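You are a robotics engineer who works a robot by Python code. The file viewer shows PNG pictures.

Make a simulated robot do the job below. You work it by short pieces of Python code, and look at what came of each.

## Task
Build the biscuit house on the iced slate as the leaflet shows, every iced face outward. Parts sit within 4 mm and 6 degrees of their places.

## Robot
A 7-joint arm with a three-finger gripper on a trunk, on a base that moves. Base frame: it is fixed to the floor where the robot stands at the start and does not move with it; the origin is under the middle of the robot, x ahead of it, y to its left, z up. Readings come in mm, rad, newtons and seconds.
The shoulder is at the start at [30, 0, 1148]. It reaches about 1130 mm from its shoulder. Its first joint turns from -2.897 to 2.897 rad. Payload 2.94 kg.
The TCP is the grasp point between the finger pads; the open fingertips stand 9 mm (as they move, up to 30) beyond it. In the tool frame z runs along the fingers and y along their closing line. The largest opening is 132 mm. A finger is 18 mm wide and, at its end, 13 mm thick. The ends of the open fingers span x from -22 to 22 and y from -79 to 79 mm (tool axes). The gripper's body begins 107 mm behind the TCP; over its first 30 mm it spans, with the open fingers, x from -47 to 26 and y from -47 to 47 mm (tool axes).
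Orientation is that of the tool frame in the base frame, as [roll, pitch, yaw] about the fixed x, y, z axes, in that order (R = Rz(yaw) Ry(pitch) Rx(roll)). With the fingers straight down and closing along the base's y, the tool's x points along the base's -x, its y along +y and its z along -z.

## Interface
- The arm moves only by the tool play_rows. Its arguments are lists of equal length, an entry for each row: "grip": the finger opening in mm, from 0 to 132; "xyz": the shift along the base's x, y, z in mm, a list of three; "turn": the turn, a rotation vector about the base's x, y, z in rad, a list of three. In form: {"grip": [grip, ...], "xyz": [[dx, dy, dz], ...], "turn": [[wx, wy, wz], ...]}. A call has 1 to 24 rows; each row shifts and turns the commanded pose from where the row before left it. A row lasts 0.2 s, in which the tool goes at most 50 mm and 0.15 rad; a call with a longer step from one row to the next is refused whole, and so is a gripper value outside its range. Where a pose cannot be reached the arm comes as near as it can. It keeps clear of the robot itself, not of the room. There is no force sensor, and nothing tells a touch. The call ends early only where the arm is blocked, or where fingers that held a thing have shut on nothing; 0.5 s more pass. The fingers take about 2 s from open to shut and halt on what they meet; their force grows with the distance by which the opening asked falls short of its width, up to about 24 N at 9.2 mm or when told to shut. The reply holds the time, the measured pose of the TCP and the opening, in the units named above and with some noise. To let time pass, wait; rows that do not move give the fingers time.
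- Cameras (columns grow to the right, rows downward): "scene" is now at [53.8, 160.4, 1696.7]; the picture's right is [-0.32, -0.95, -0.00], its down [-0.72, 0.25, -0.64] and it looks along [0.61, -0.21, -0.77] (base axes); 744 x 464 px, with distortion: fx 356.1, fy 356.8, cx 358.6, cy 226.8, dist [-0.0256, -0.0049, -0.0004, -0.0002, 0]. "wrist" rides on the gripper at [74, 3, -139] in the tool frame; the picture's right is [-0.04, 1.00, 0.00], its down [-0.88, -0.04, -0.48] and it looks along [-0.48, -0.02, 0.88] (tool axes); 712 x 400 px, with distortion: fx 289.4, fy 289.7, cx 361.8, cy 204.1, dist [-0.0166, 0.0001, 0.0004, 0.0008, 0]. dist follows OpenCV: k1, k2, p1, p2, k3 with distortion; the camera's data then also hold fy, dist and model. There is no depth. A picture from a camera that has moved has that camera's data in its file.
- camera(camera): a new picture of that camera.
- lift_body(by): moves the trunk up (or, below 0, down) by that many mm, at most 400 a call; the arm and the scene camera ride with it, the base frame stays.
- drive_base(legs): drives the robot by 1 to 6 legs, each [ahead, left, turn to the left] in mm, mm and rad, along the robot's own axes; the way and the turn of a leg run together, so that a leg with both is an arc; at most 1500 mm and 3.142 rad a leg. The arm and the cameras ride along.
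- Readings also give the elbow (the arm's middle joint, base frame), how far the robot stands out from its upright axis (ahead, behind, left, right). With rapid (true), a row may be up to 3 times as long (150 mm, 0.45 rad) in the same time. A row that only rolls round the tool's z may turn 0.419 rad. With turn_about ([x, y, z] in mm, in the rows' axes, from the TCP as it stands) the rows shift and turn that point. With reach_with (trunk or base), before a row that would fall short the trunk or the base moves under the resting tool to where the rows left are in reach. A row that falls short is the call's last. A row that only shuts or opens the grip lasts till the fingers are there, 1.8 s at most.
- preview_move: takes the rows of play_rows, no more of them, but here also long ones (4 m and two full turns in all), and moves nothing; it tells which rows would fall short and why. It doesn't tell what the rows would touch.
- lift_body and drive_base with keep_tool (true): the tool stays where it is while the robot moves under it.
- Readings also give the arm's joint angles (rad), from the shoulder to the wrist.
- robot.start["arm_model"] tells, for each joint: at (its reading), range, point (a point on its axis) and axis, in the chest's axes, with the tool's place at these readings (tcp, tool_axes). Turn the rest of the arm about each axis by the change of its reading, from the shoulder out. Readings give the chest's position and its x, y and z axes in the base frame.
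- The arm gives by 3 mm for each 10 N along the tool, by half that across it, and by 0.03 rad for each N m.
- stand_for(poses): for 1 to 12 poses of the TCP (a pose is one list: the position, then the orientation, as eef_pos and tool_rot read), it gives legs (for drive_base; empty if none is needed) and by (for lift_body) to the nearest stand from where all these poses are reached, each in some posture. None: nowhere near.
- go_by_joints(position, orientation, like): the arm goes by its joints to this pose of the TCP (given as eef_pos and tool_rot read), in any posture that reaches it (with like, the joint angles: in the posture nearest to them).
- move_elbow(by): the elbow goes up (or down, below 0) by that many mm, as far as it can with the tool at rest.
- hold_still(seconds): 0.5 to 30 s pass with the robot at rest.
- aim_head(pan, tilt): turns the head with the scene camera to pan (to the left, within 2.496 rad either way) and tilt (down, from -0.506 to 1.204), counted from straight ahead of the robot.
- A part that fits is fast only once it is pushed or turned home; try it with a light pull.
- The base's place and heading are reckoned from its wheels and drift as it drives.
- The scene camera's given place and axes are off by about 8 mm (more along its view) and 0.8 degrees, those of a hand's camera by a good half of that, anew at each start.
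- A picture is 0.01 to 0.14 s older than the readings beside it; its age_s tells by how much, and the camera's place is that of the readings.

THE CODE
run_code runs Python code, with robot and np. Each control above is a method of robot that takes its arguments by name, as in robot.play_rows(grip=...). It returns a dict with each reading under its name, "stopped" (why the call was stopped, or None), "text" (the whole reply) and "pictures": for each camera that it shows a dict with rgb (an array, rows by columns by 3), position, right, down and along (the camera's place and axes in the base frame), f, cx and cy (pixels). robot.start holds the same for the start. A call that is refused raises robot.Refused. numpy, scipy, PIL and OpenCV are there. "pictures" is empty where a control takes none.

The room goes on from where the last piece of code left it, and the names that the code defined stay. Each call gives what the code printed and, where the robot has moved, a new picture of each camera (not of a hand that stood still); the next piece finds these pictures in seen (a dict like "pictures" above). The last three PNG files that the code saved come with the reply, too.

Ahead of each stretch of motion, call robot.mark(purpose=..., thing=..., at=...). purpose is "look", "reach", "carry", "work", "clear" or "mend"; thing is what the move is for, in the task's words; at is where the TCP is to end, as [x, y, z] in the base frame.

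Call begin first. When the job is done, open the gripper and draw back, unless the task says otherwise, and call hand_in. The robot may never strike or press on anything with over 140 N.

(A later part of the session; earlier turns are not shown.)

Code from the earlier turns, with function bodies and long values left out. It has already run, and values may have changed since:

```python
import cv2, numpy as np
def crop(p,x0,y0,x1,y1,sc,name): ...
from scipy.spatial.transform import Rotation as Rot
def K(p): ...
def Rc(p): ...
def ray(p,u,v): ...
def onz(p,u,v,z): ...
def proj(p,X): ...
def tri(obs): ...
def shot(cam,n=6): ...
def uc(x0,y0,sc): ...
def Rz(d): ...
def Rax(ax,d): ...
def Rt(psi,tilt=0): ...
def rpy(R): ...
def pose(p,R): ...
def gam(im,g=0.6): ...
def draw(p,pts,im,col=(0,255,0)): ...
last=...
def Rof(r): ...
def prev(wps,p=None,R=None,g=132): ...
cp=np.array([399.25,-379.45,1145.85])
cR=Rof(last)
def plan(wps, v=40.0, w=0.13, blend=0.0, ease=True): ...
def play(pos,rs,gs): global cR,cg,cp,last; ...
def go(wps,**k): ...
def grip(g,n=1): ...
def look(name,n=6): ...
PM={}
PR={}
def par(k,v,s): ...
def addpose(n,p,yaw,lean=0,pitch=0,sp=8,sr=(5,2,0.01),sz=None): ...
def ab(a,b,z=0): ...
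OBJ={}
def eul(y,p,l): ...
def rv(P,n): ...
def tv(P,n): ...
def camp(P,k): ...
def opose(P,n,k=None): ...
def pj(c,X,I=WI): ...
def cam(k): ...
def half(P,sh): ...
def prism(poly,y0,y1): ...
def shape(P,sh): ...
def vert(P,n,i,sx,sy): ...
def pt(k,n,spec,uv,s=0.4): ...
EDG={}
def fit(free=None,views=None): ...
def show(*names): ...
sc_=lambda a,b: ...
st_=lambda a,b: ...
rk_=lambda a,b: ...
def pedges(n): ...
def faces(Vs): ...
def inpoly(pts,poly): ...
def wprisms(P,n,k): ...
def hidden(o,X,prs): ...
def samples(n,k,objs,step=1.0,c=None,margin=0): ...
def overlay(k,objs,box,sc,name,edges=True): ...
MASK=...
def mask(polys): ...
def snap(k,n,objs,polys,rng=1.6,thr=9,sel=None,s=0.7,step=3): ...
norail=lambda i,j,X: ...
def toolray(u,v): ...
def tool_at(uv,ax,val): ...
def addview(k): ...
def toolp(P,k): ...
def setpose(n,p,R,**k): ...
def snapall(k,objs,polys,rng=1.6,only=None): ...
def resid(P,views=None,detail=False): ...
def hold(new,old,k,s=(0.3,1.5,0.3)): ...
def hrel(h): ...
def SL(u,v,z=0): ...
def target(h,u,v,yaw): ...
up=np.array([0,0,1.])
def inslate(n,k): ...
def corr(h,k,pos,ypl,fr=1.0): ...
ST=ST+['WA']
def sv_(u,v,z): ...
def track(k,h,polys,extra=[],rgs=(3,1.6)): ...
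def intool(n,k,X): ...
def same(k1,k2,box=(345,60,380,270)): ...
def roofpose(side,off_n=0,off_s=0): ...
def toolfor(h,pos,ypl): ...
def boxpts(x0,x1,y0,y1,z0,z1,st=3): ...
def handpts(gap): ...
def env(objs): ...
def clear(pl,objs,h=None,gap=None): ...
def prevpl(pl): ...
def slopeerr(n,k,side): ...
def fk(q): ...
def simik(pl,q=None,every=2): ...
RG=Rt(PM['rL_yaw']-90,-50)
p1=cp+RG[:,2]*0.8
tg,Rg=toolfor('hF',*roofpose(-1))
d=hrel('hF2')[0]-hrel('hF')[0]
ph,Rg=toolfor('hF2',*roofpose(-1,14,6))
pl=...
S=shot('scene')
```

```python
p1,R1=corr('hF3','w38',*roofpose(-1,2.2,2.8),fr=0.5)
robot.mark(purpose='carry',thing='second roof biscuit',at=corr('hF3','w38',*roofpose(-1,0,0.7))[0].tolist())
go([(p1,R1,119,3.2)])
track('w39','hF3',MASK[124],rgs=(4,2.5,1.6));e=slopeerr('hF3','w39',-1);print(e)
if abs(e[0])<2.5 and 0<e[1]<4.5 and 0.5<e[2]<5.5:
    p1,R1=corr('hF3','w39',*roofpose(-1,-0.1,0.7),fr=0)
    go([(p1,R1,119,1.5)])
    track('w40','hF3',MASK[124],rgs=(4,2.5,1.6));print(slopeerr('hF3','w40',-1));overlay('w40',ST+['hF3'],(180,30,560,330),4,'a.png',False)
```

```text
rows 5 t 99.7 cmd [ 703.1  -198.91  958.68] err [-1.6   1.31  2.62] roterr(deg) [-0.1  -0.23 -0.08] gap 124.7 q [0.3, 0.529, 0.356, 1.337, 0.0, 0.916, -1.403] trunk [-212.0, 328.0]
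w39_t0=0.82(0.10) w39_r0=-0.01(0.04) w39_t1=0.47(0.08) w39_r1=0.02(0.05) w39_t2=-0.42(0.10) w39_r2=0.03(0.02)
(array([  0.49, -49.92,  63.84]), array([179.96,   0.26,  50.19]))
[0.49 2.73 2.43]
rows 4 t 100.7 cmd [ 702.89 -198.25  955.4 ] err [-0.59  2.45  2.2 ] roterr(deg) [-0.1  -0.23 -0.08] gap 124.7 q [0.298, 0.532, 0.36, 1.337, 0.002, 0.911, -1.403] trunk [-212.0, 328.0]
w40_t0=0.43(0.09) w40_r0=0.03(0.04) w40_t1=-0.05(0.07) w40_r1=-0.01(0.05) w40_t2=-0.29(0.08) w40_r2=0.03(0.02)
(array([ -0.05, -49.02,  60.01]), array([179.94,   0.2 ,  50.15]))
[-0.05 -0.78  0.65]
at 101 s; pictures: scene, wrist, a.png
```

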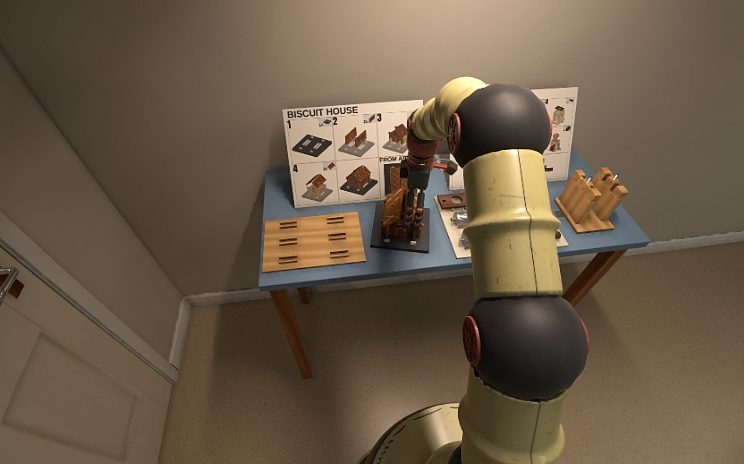

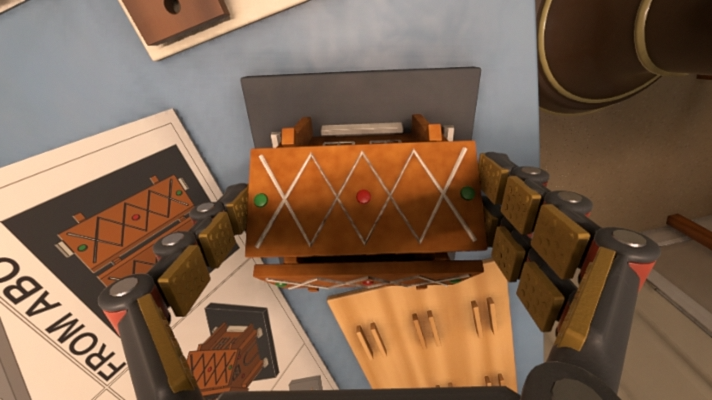

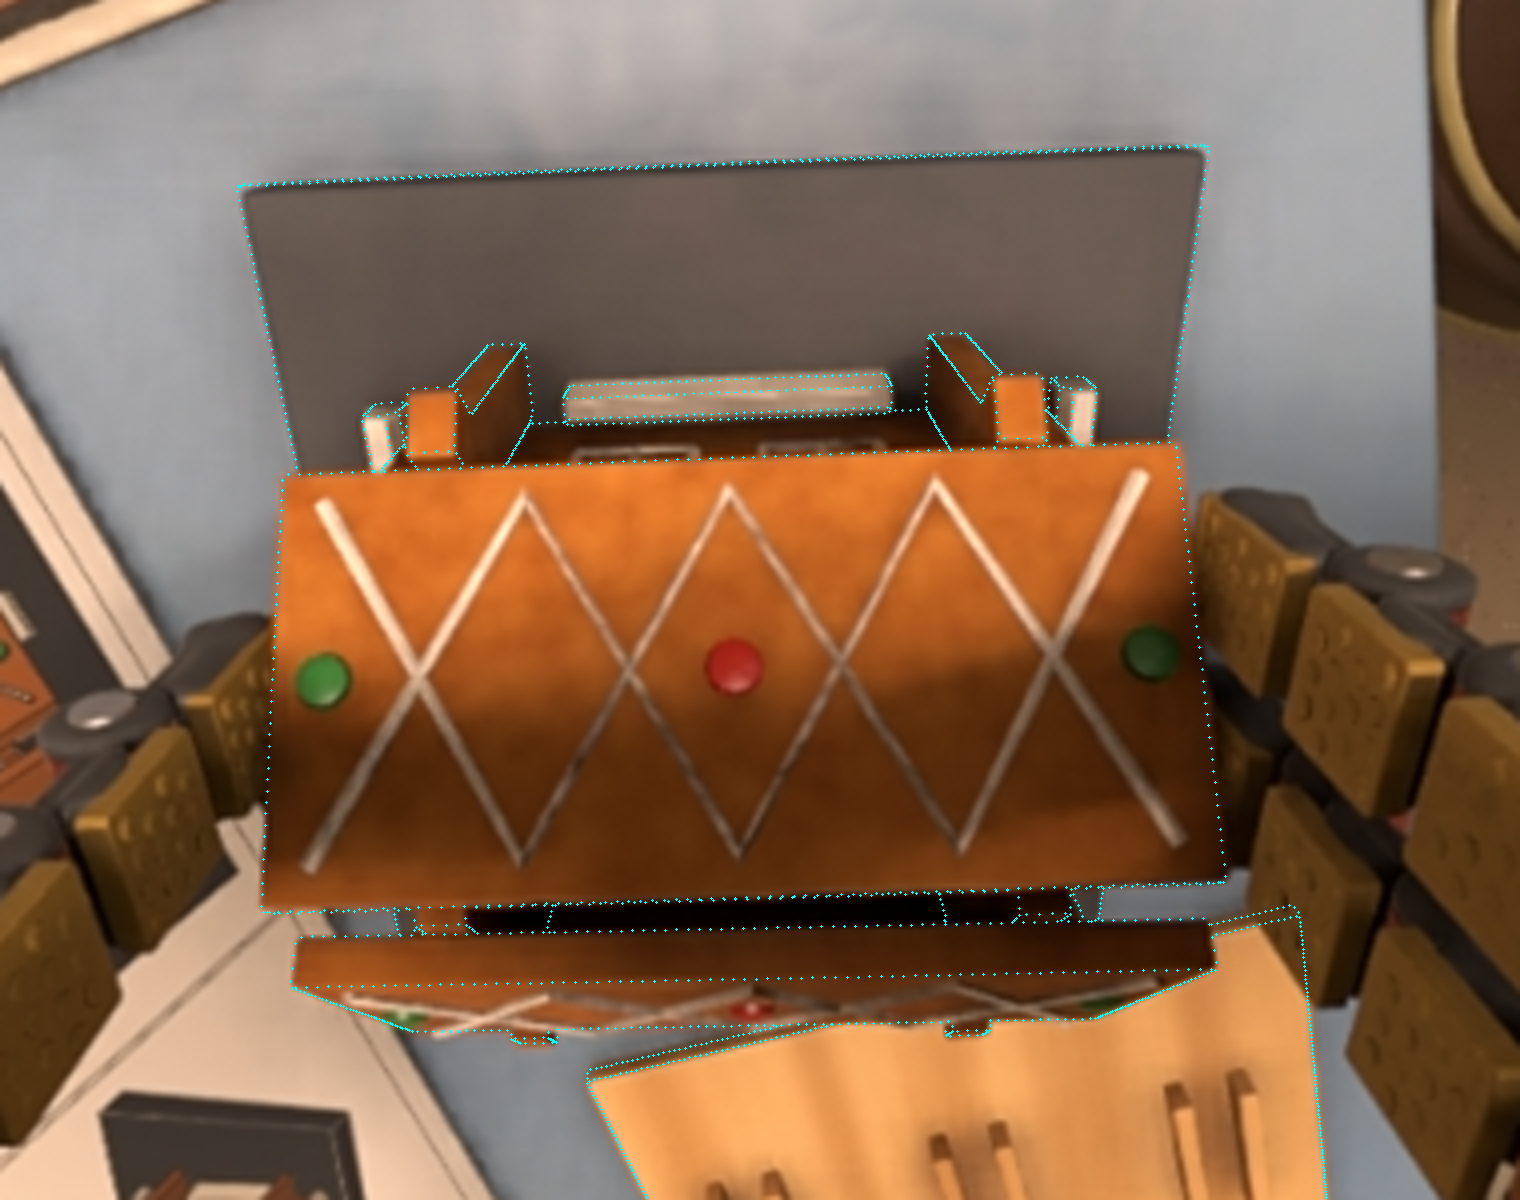

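```python
END=np.array([640,-270,1060.])
robot.mark(purpose='clear',thing='biscuit house',at=END.tolist())
grip(132)
OBJ['RB']=('roof','slate');p_,e_=roofpose(-1);addpose('RB',p_,e_[0],e_[2],0,sp=2,sr=(1.5,1.5,1.5));ST.append('RB')
track('w41',None,MASK[132],['RB'],rgs=(4,2.5,1.6));print(slopeerr('RB','w41',-1));c_=intool('RB','w41',[0,0,33]);print(c_)
overlay('w41',ST,(180,30,560,330),3,'a.png',False)
if abs(c_[1])<1.8 and abs(slopeerr('RB','w41',-1)).max()<2.2:
    go([(cp+up*25,cR,132,8),(cp+up*65,cR,132,22),(END,cR,132,30)],blend=0.4)
    track('w42',None,MASK[132],rgs=(4,2.5,1.6));overlay('w42',ST,(180,130,460,350),5,'b.png',False)
    S=shot('scene');crop(S,340,150,480,265,8,'c.png')
```

```text
rows 1 t 101.5 cmd [ 702.89 -198.25  955.4 ] err [-1.69  0.85  1.  ] roterr(deg) [-0.05 -0.13 -0.08] gap 131.8 q [0.3, 0.531, 0.36, 1.339, 0.002, 0.911, -1.403] trunk [-212.0, 328.0]
w41_t0=0.57(0.10) w41_r0=-0.05(0.04) w41_t1=0.57(0.09) w41_r1=0.01(0.05) w41_t2=0.51(0.10) w41_r2=0.01(0.02)
RB_x=-1.16(0.23) RB_y=-49.41(0.17) RB_z=60.56(0.33) RB_yaw=179.35(0.27) RB_lean=49.63(0.80) RB_pitch=0.10(0.70)
[-1.16 -0.11  0.7 ]
[ 1.47  0.12 -2.37]
rows 10 t 104.0 cmd [ 640. -270. 1060.] err [-1.1  1.8  1.4] roterr(deg) [ 0.06 -0.18  0.04] gap 131.8 q [0.436, 0.37, 0.316, 1.407, 0.002, 1.049, -1.541] trunk [-212.0, 328.0]
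w42_t0=0.40(0.17) w42_r0=-0.09(0.03) w42_t1=0.24(0.13) w42_r1=-0.09(0.05) w42_t2=0.37(0.21) w42_r2=-0.01(0.03)
at 104 s; pictures: scene, wrist, a.png, b.png, c.png
```

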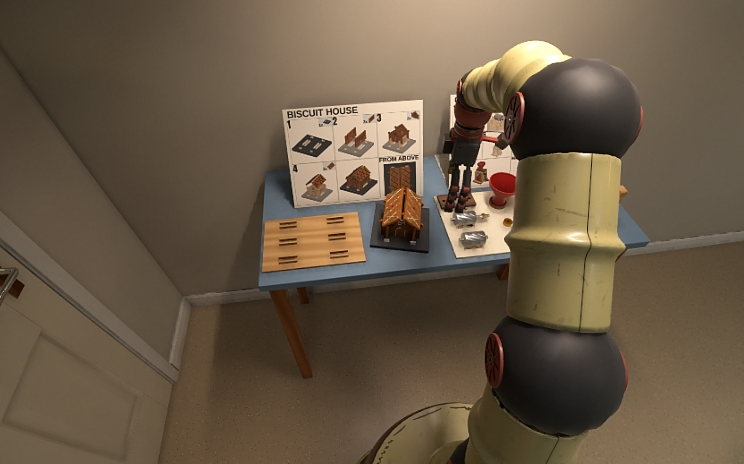

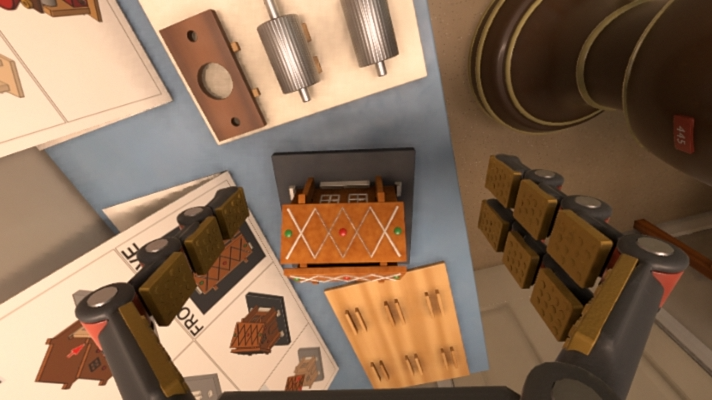

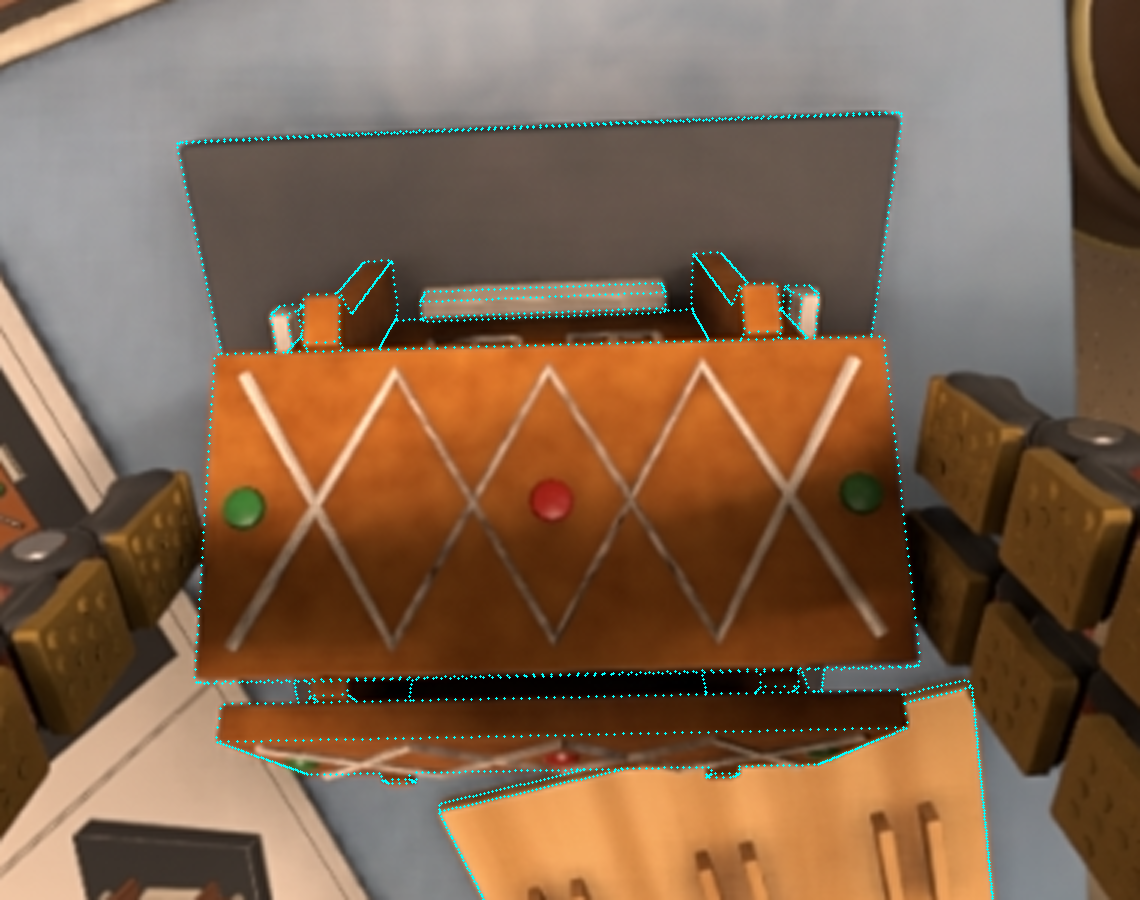

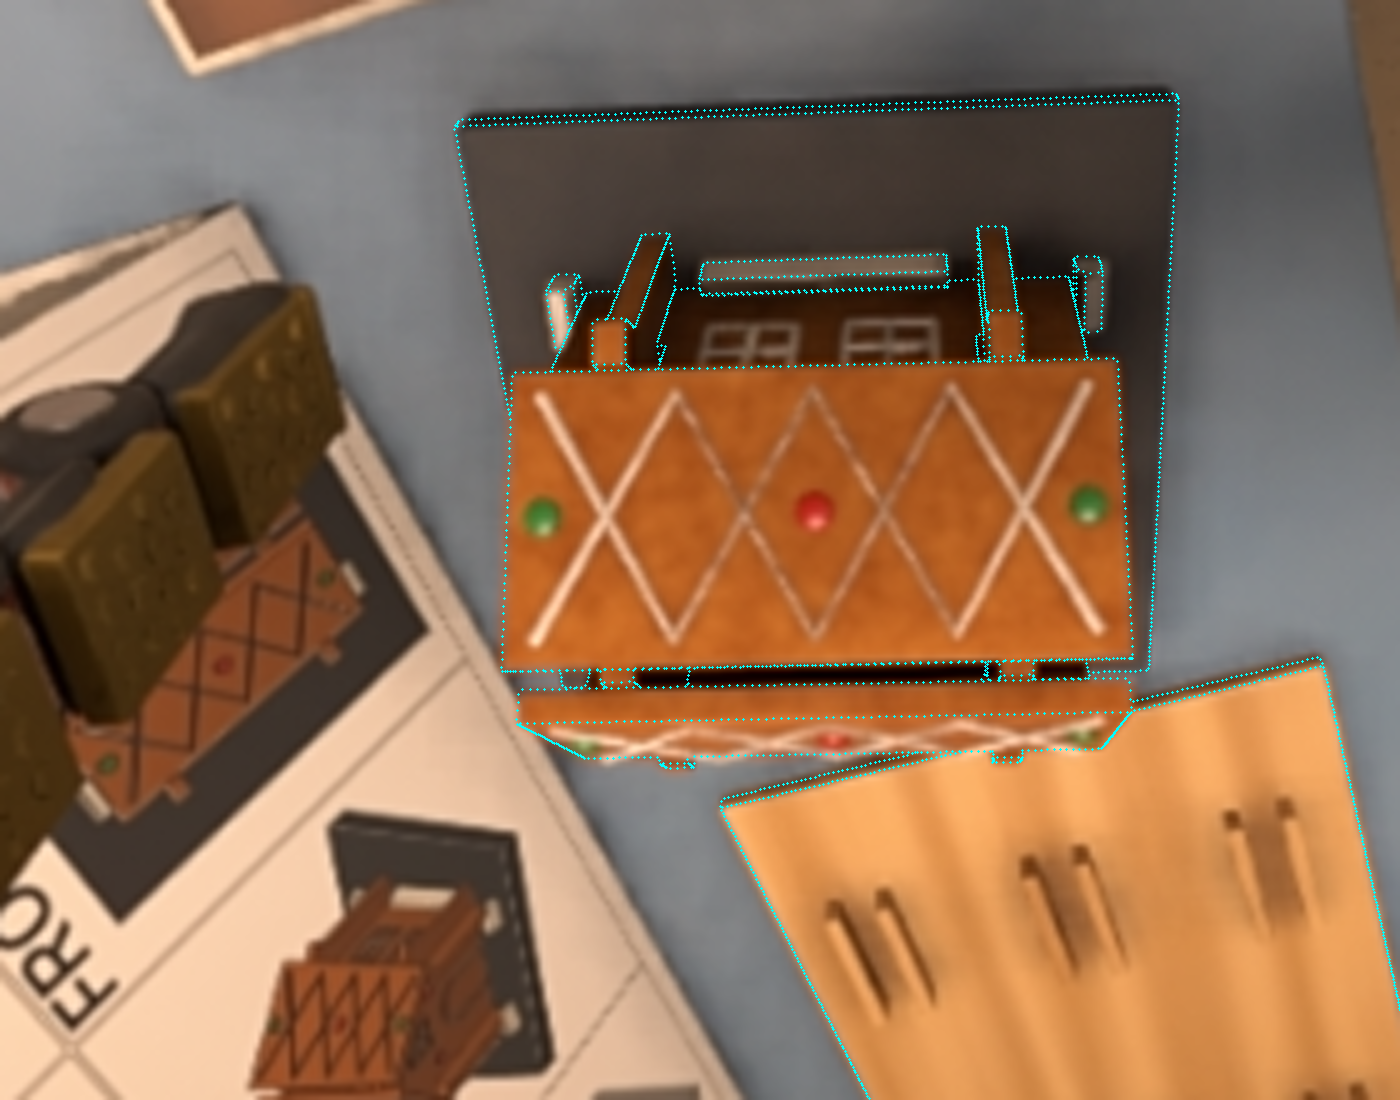

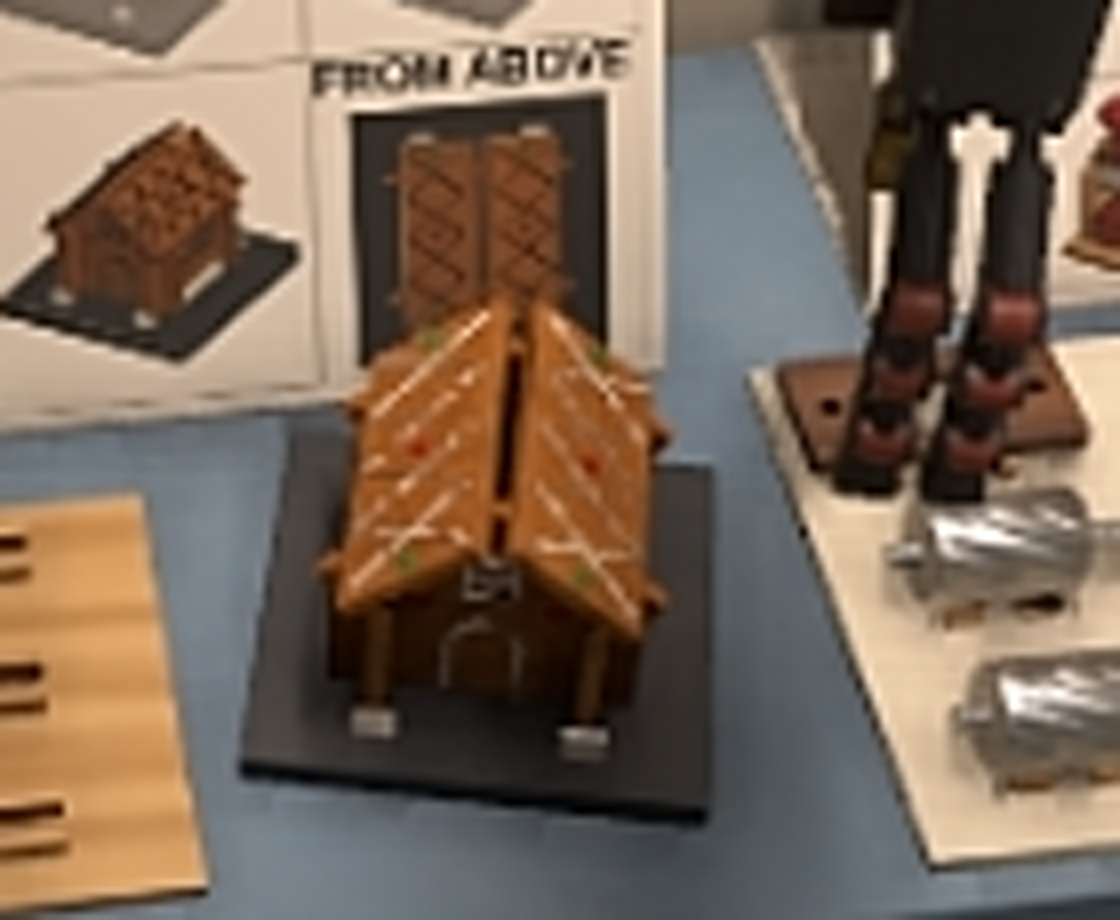

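```python
PARTS=['WA','WB','GN','GF','RA','RB']
for n in PARTS:
    for s_ in['x','y','z','yaw','lean']: PR[n+'_'+s_]=(PM[n+'_'+s_],1.5)
for it in range(2):
    snapall('w42',ST,MASK[132],2);fit(['w41','w42']+PARTS,['w41','w42'])
r1=np.array(roofpose(1)[0]);r2=np.array(roofpose(-1)[0]);hv=(r1[1]-r2[1])/2;hz=r1[2]-(PM['GN_z']+PM['GF_z'])/2
NOM={'WA':([0,PM['gs'],0],[0,0,0]),'WB':([0,-PM['gs'],0],[180,0,0]),'GN':([-PM['ws'],0,0],[90,0,0]),'GF':([PM['ws'],0,0],[-90,0,0]),'RA':([0,hv,hz],roofpose(1)[1]),'RB':([0,-hv,hz],roofpose(-1)[1])}
for n in PARTS:
    p,e=inslate(n,'w42');R=eul(*e);Rn=eul(*NOM[n][1]);c=np.array([0,0,30.])
    print(n,'off mm',round(np.linalg.norm(p+R@c-NOM[n][0]-Rn@c),1),'deg',round(np.degrees(Rot.from_matrix(R@Rn.T).magnitude()),1),'edge pts',len(EDG.get(('w42',n),{'i':[]})['i']))
```

```text
WA off mm 0.8 deg 0.1 edge pts 0
WB off mm 0.6 deg 0.3 edge pts 6
GN off mm 1.4 deg 0.4 edge pts 16
GF off mm 0.6 deg 1.2 edge pts 23
RA off mm 1.8 deg 0.7 edge pts 84
RB off mm 1.4 deg 0.8 edge pts 133
at 104 s; pictures: none, as the robot has not moved
```

Request:
hand_in()

```text
Handed in.
```

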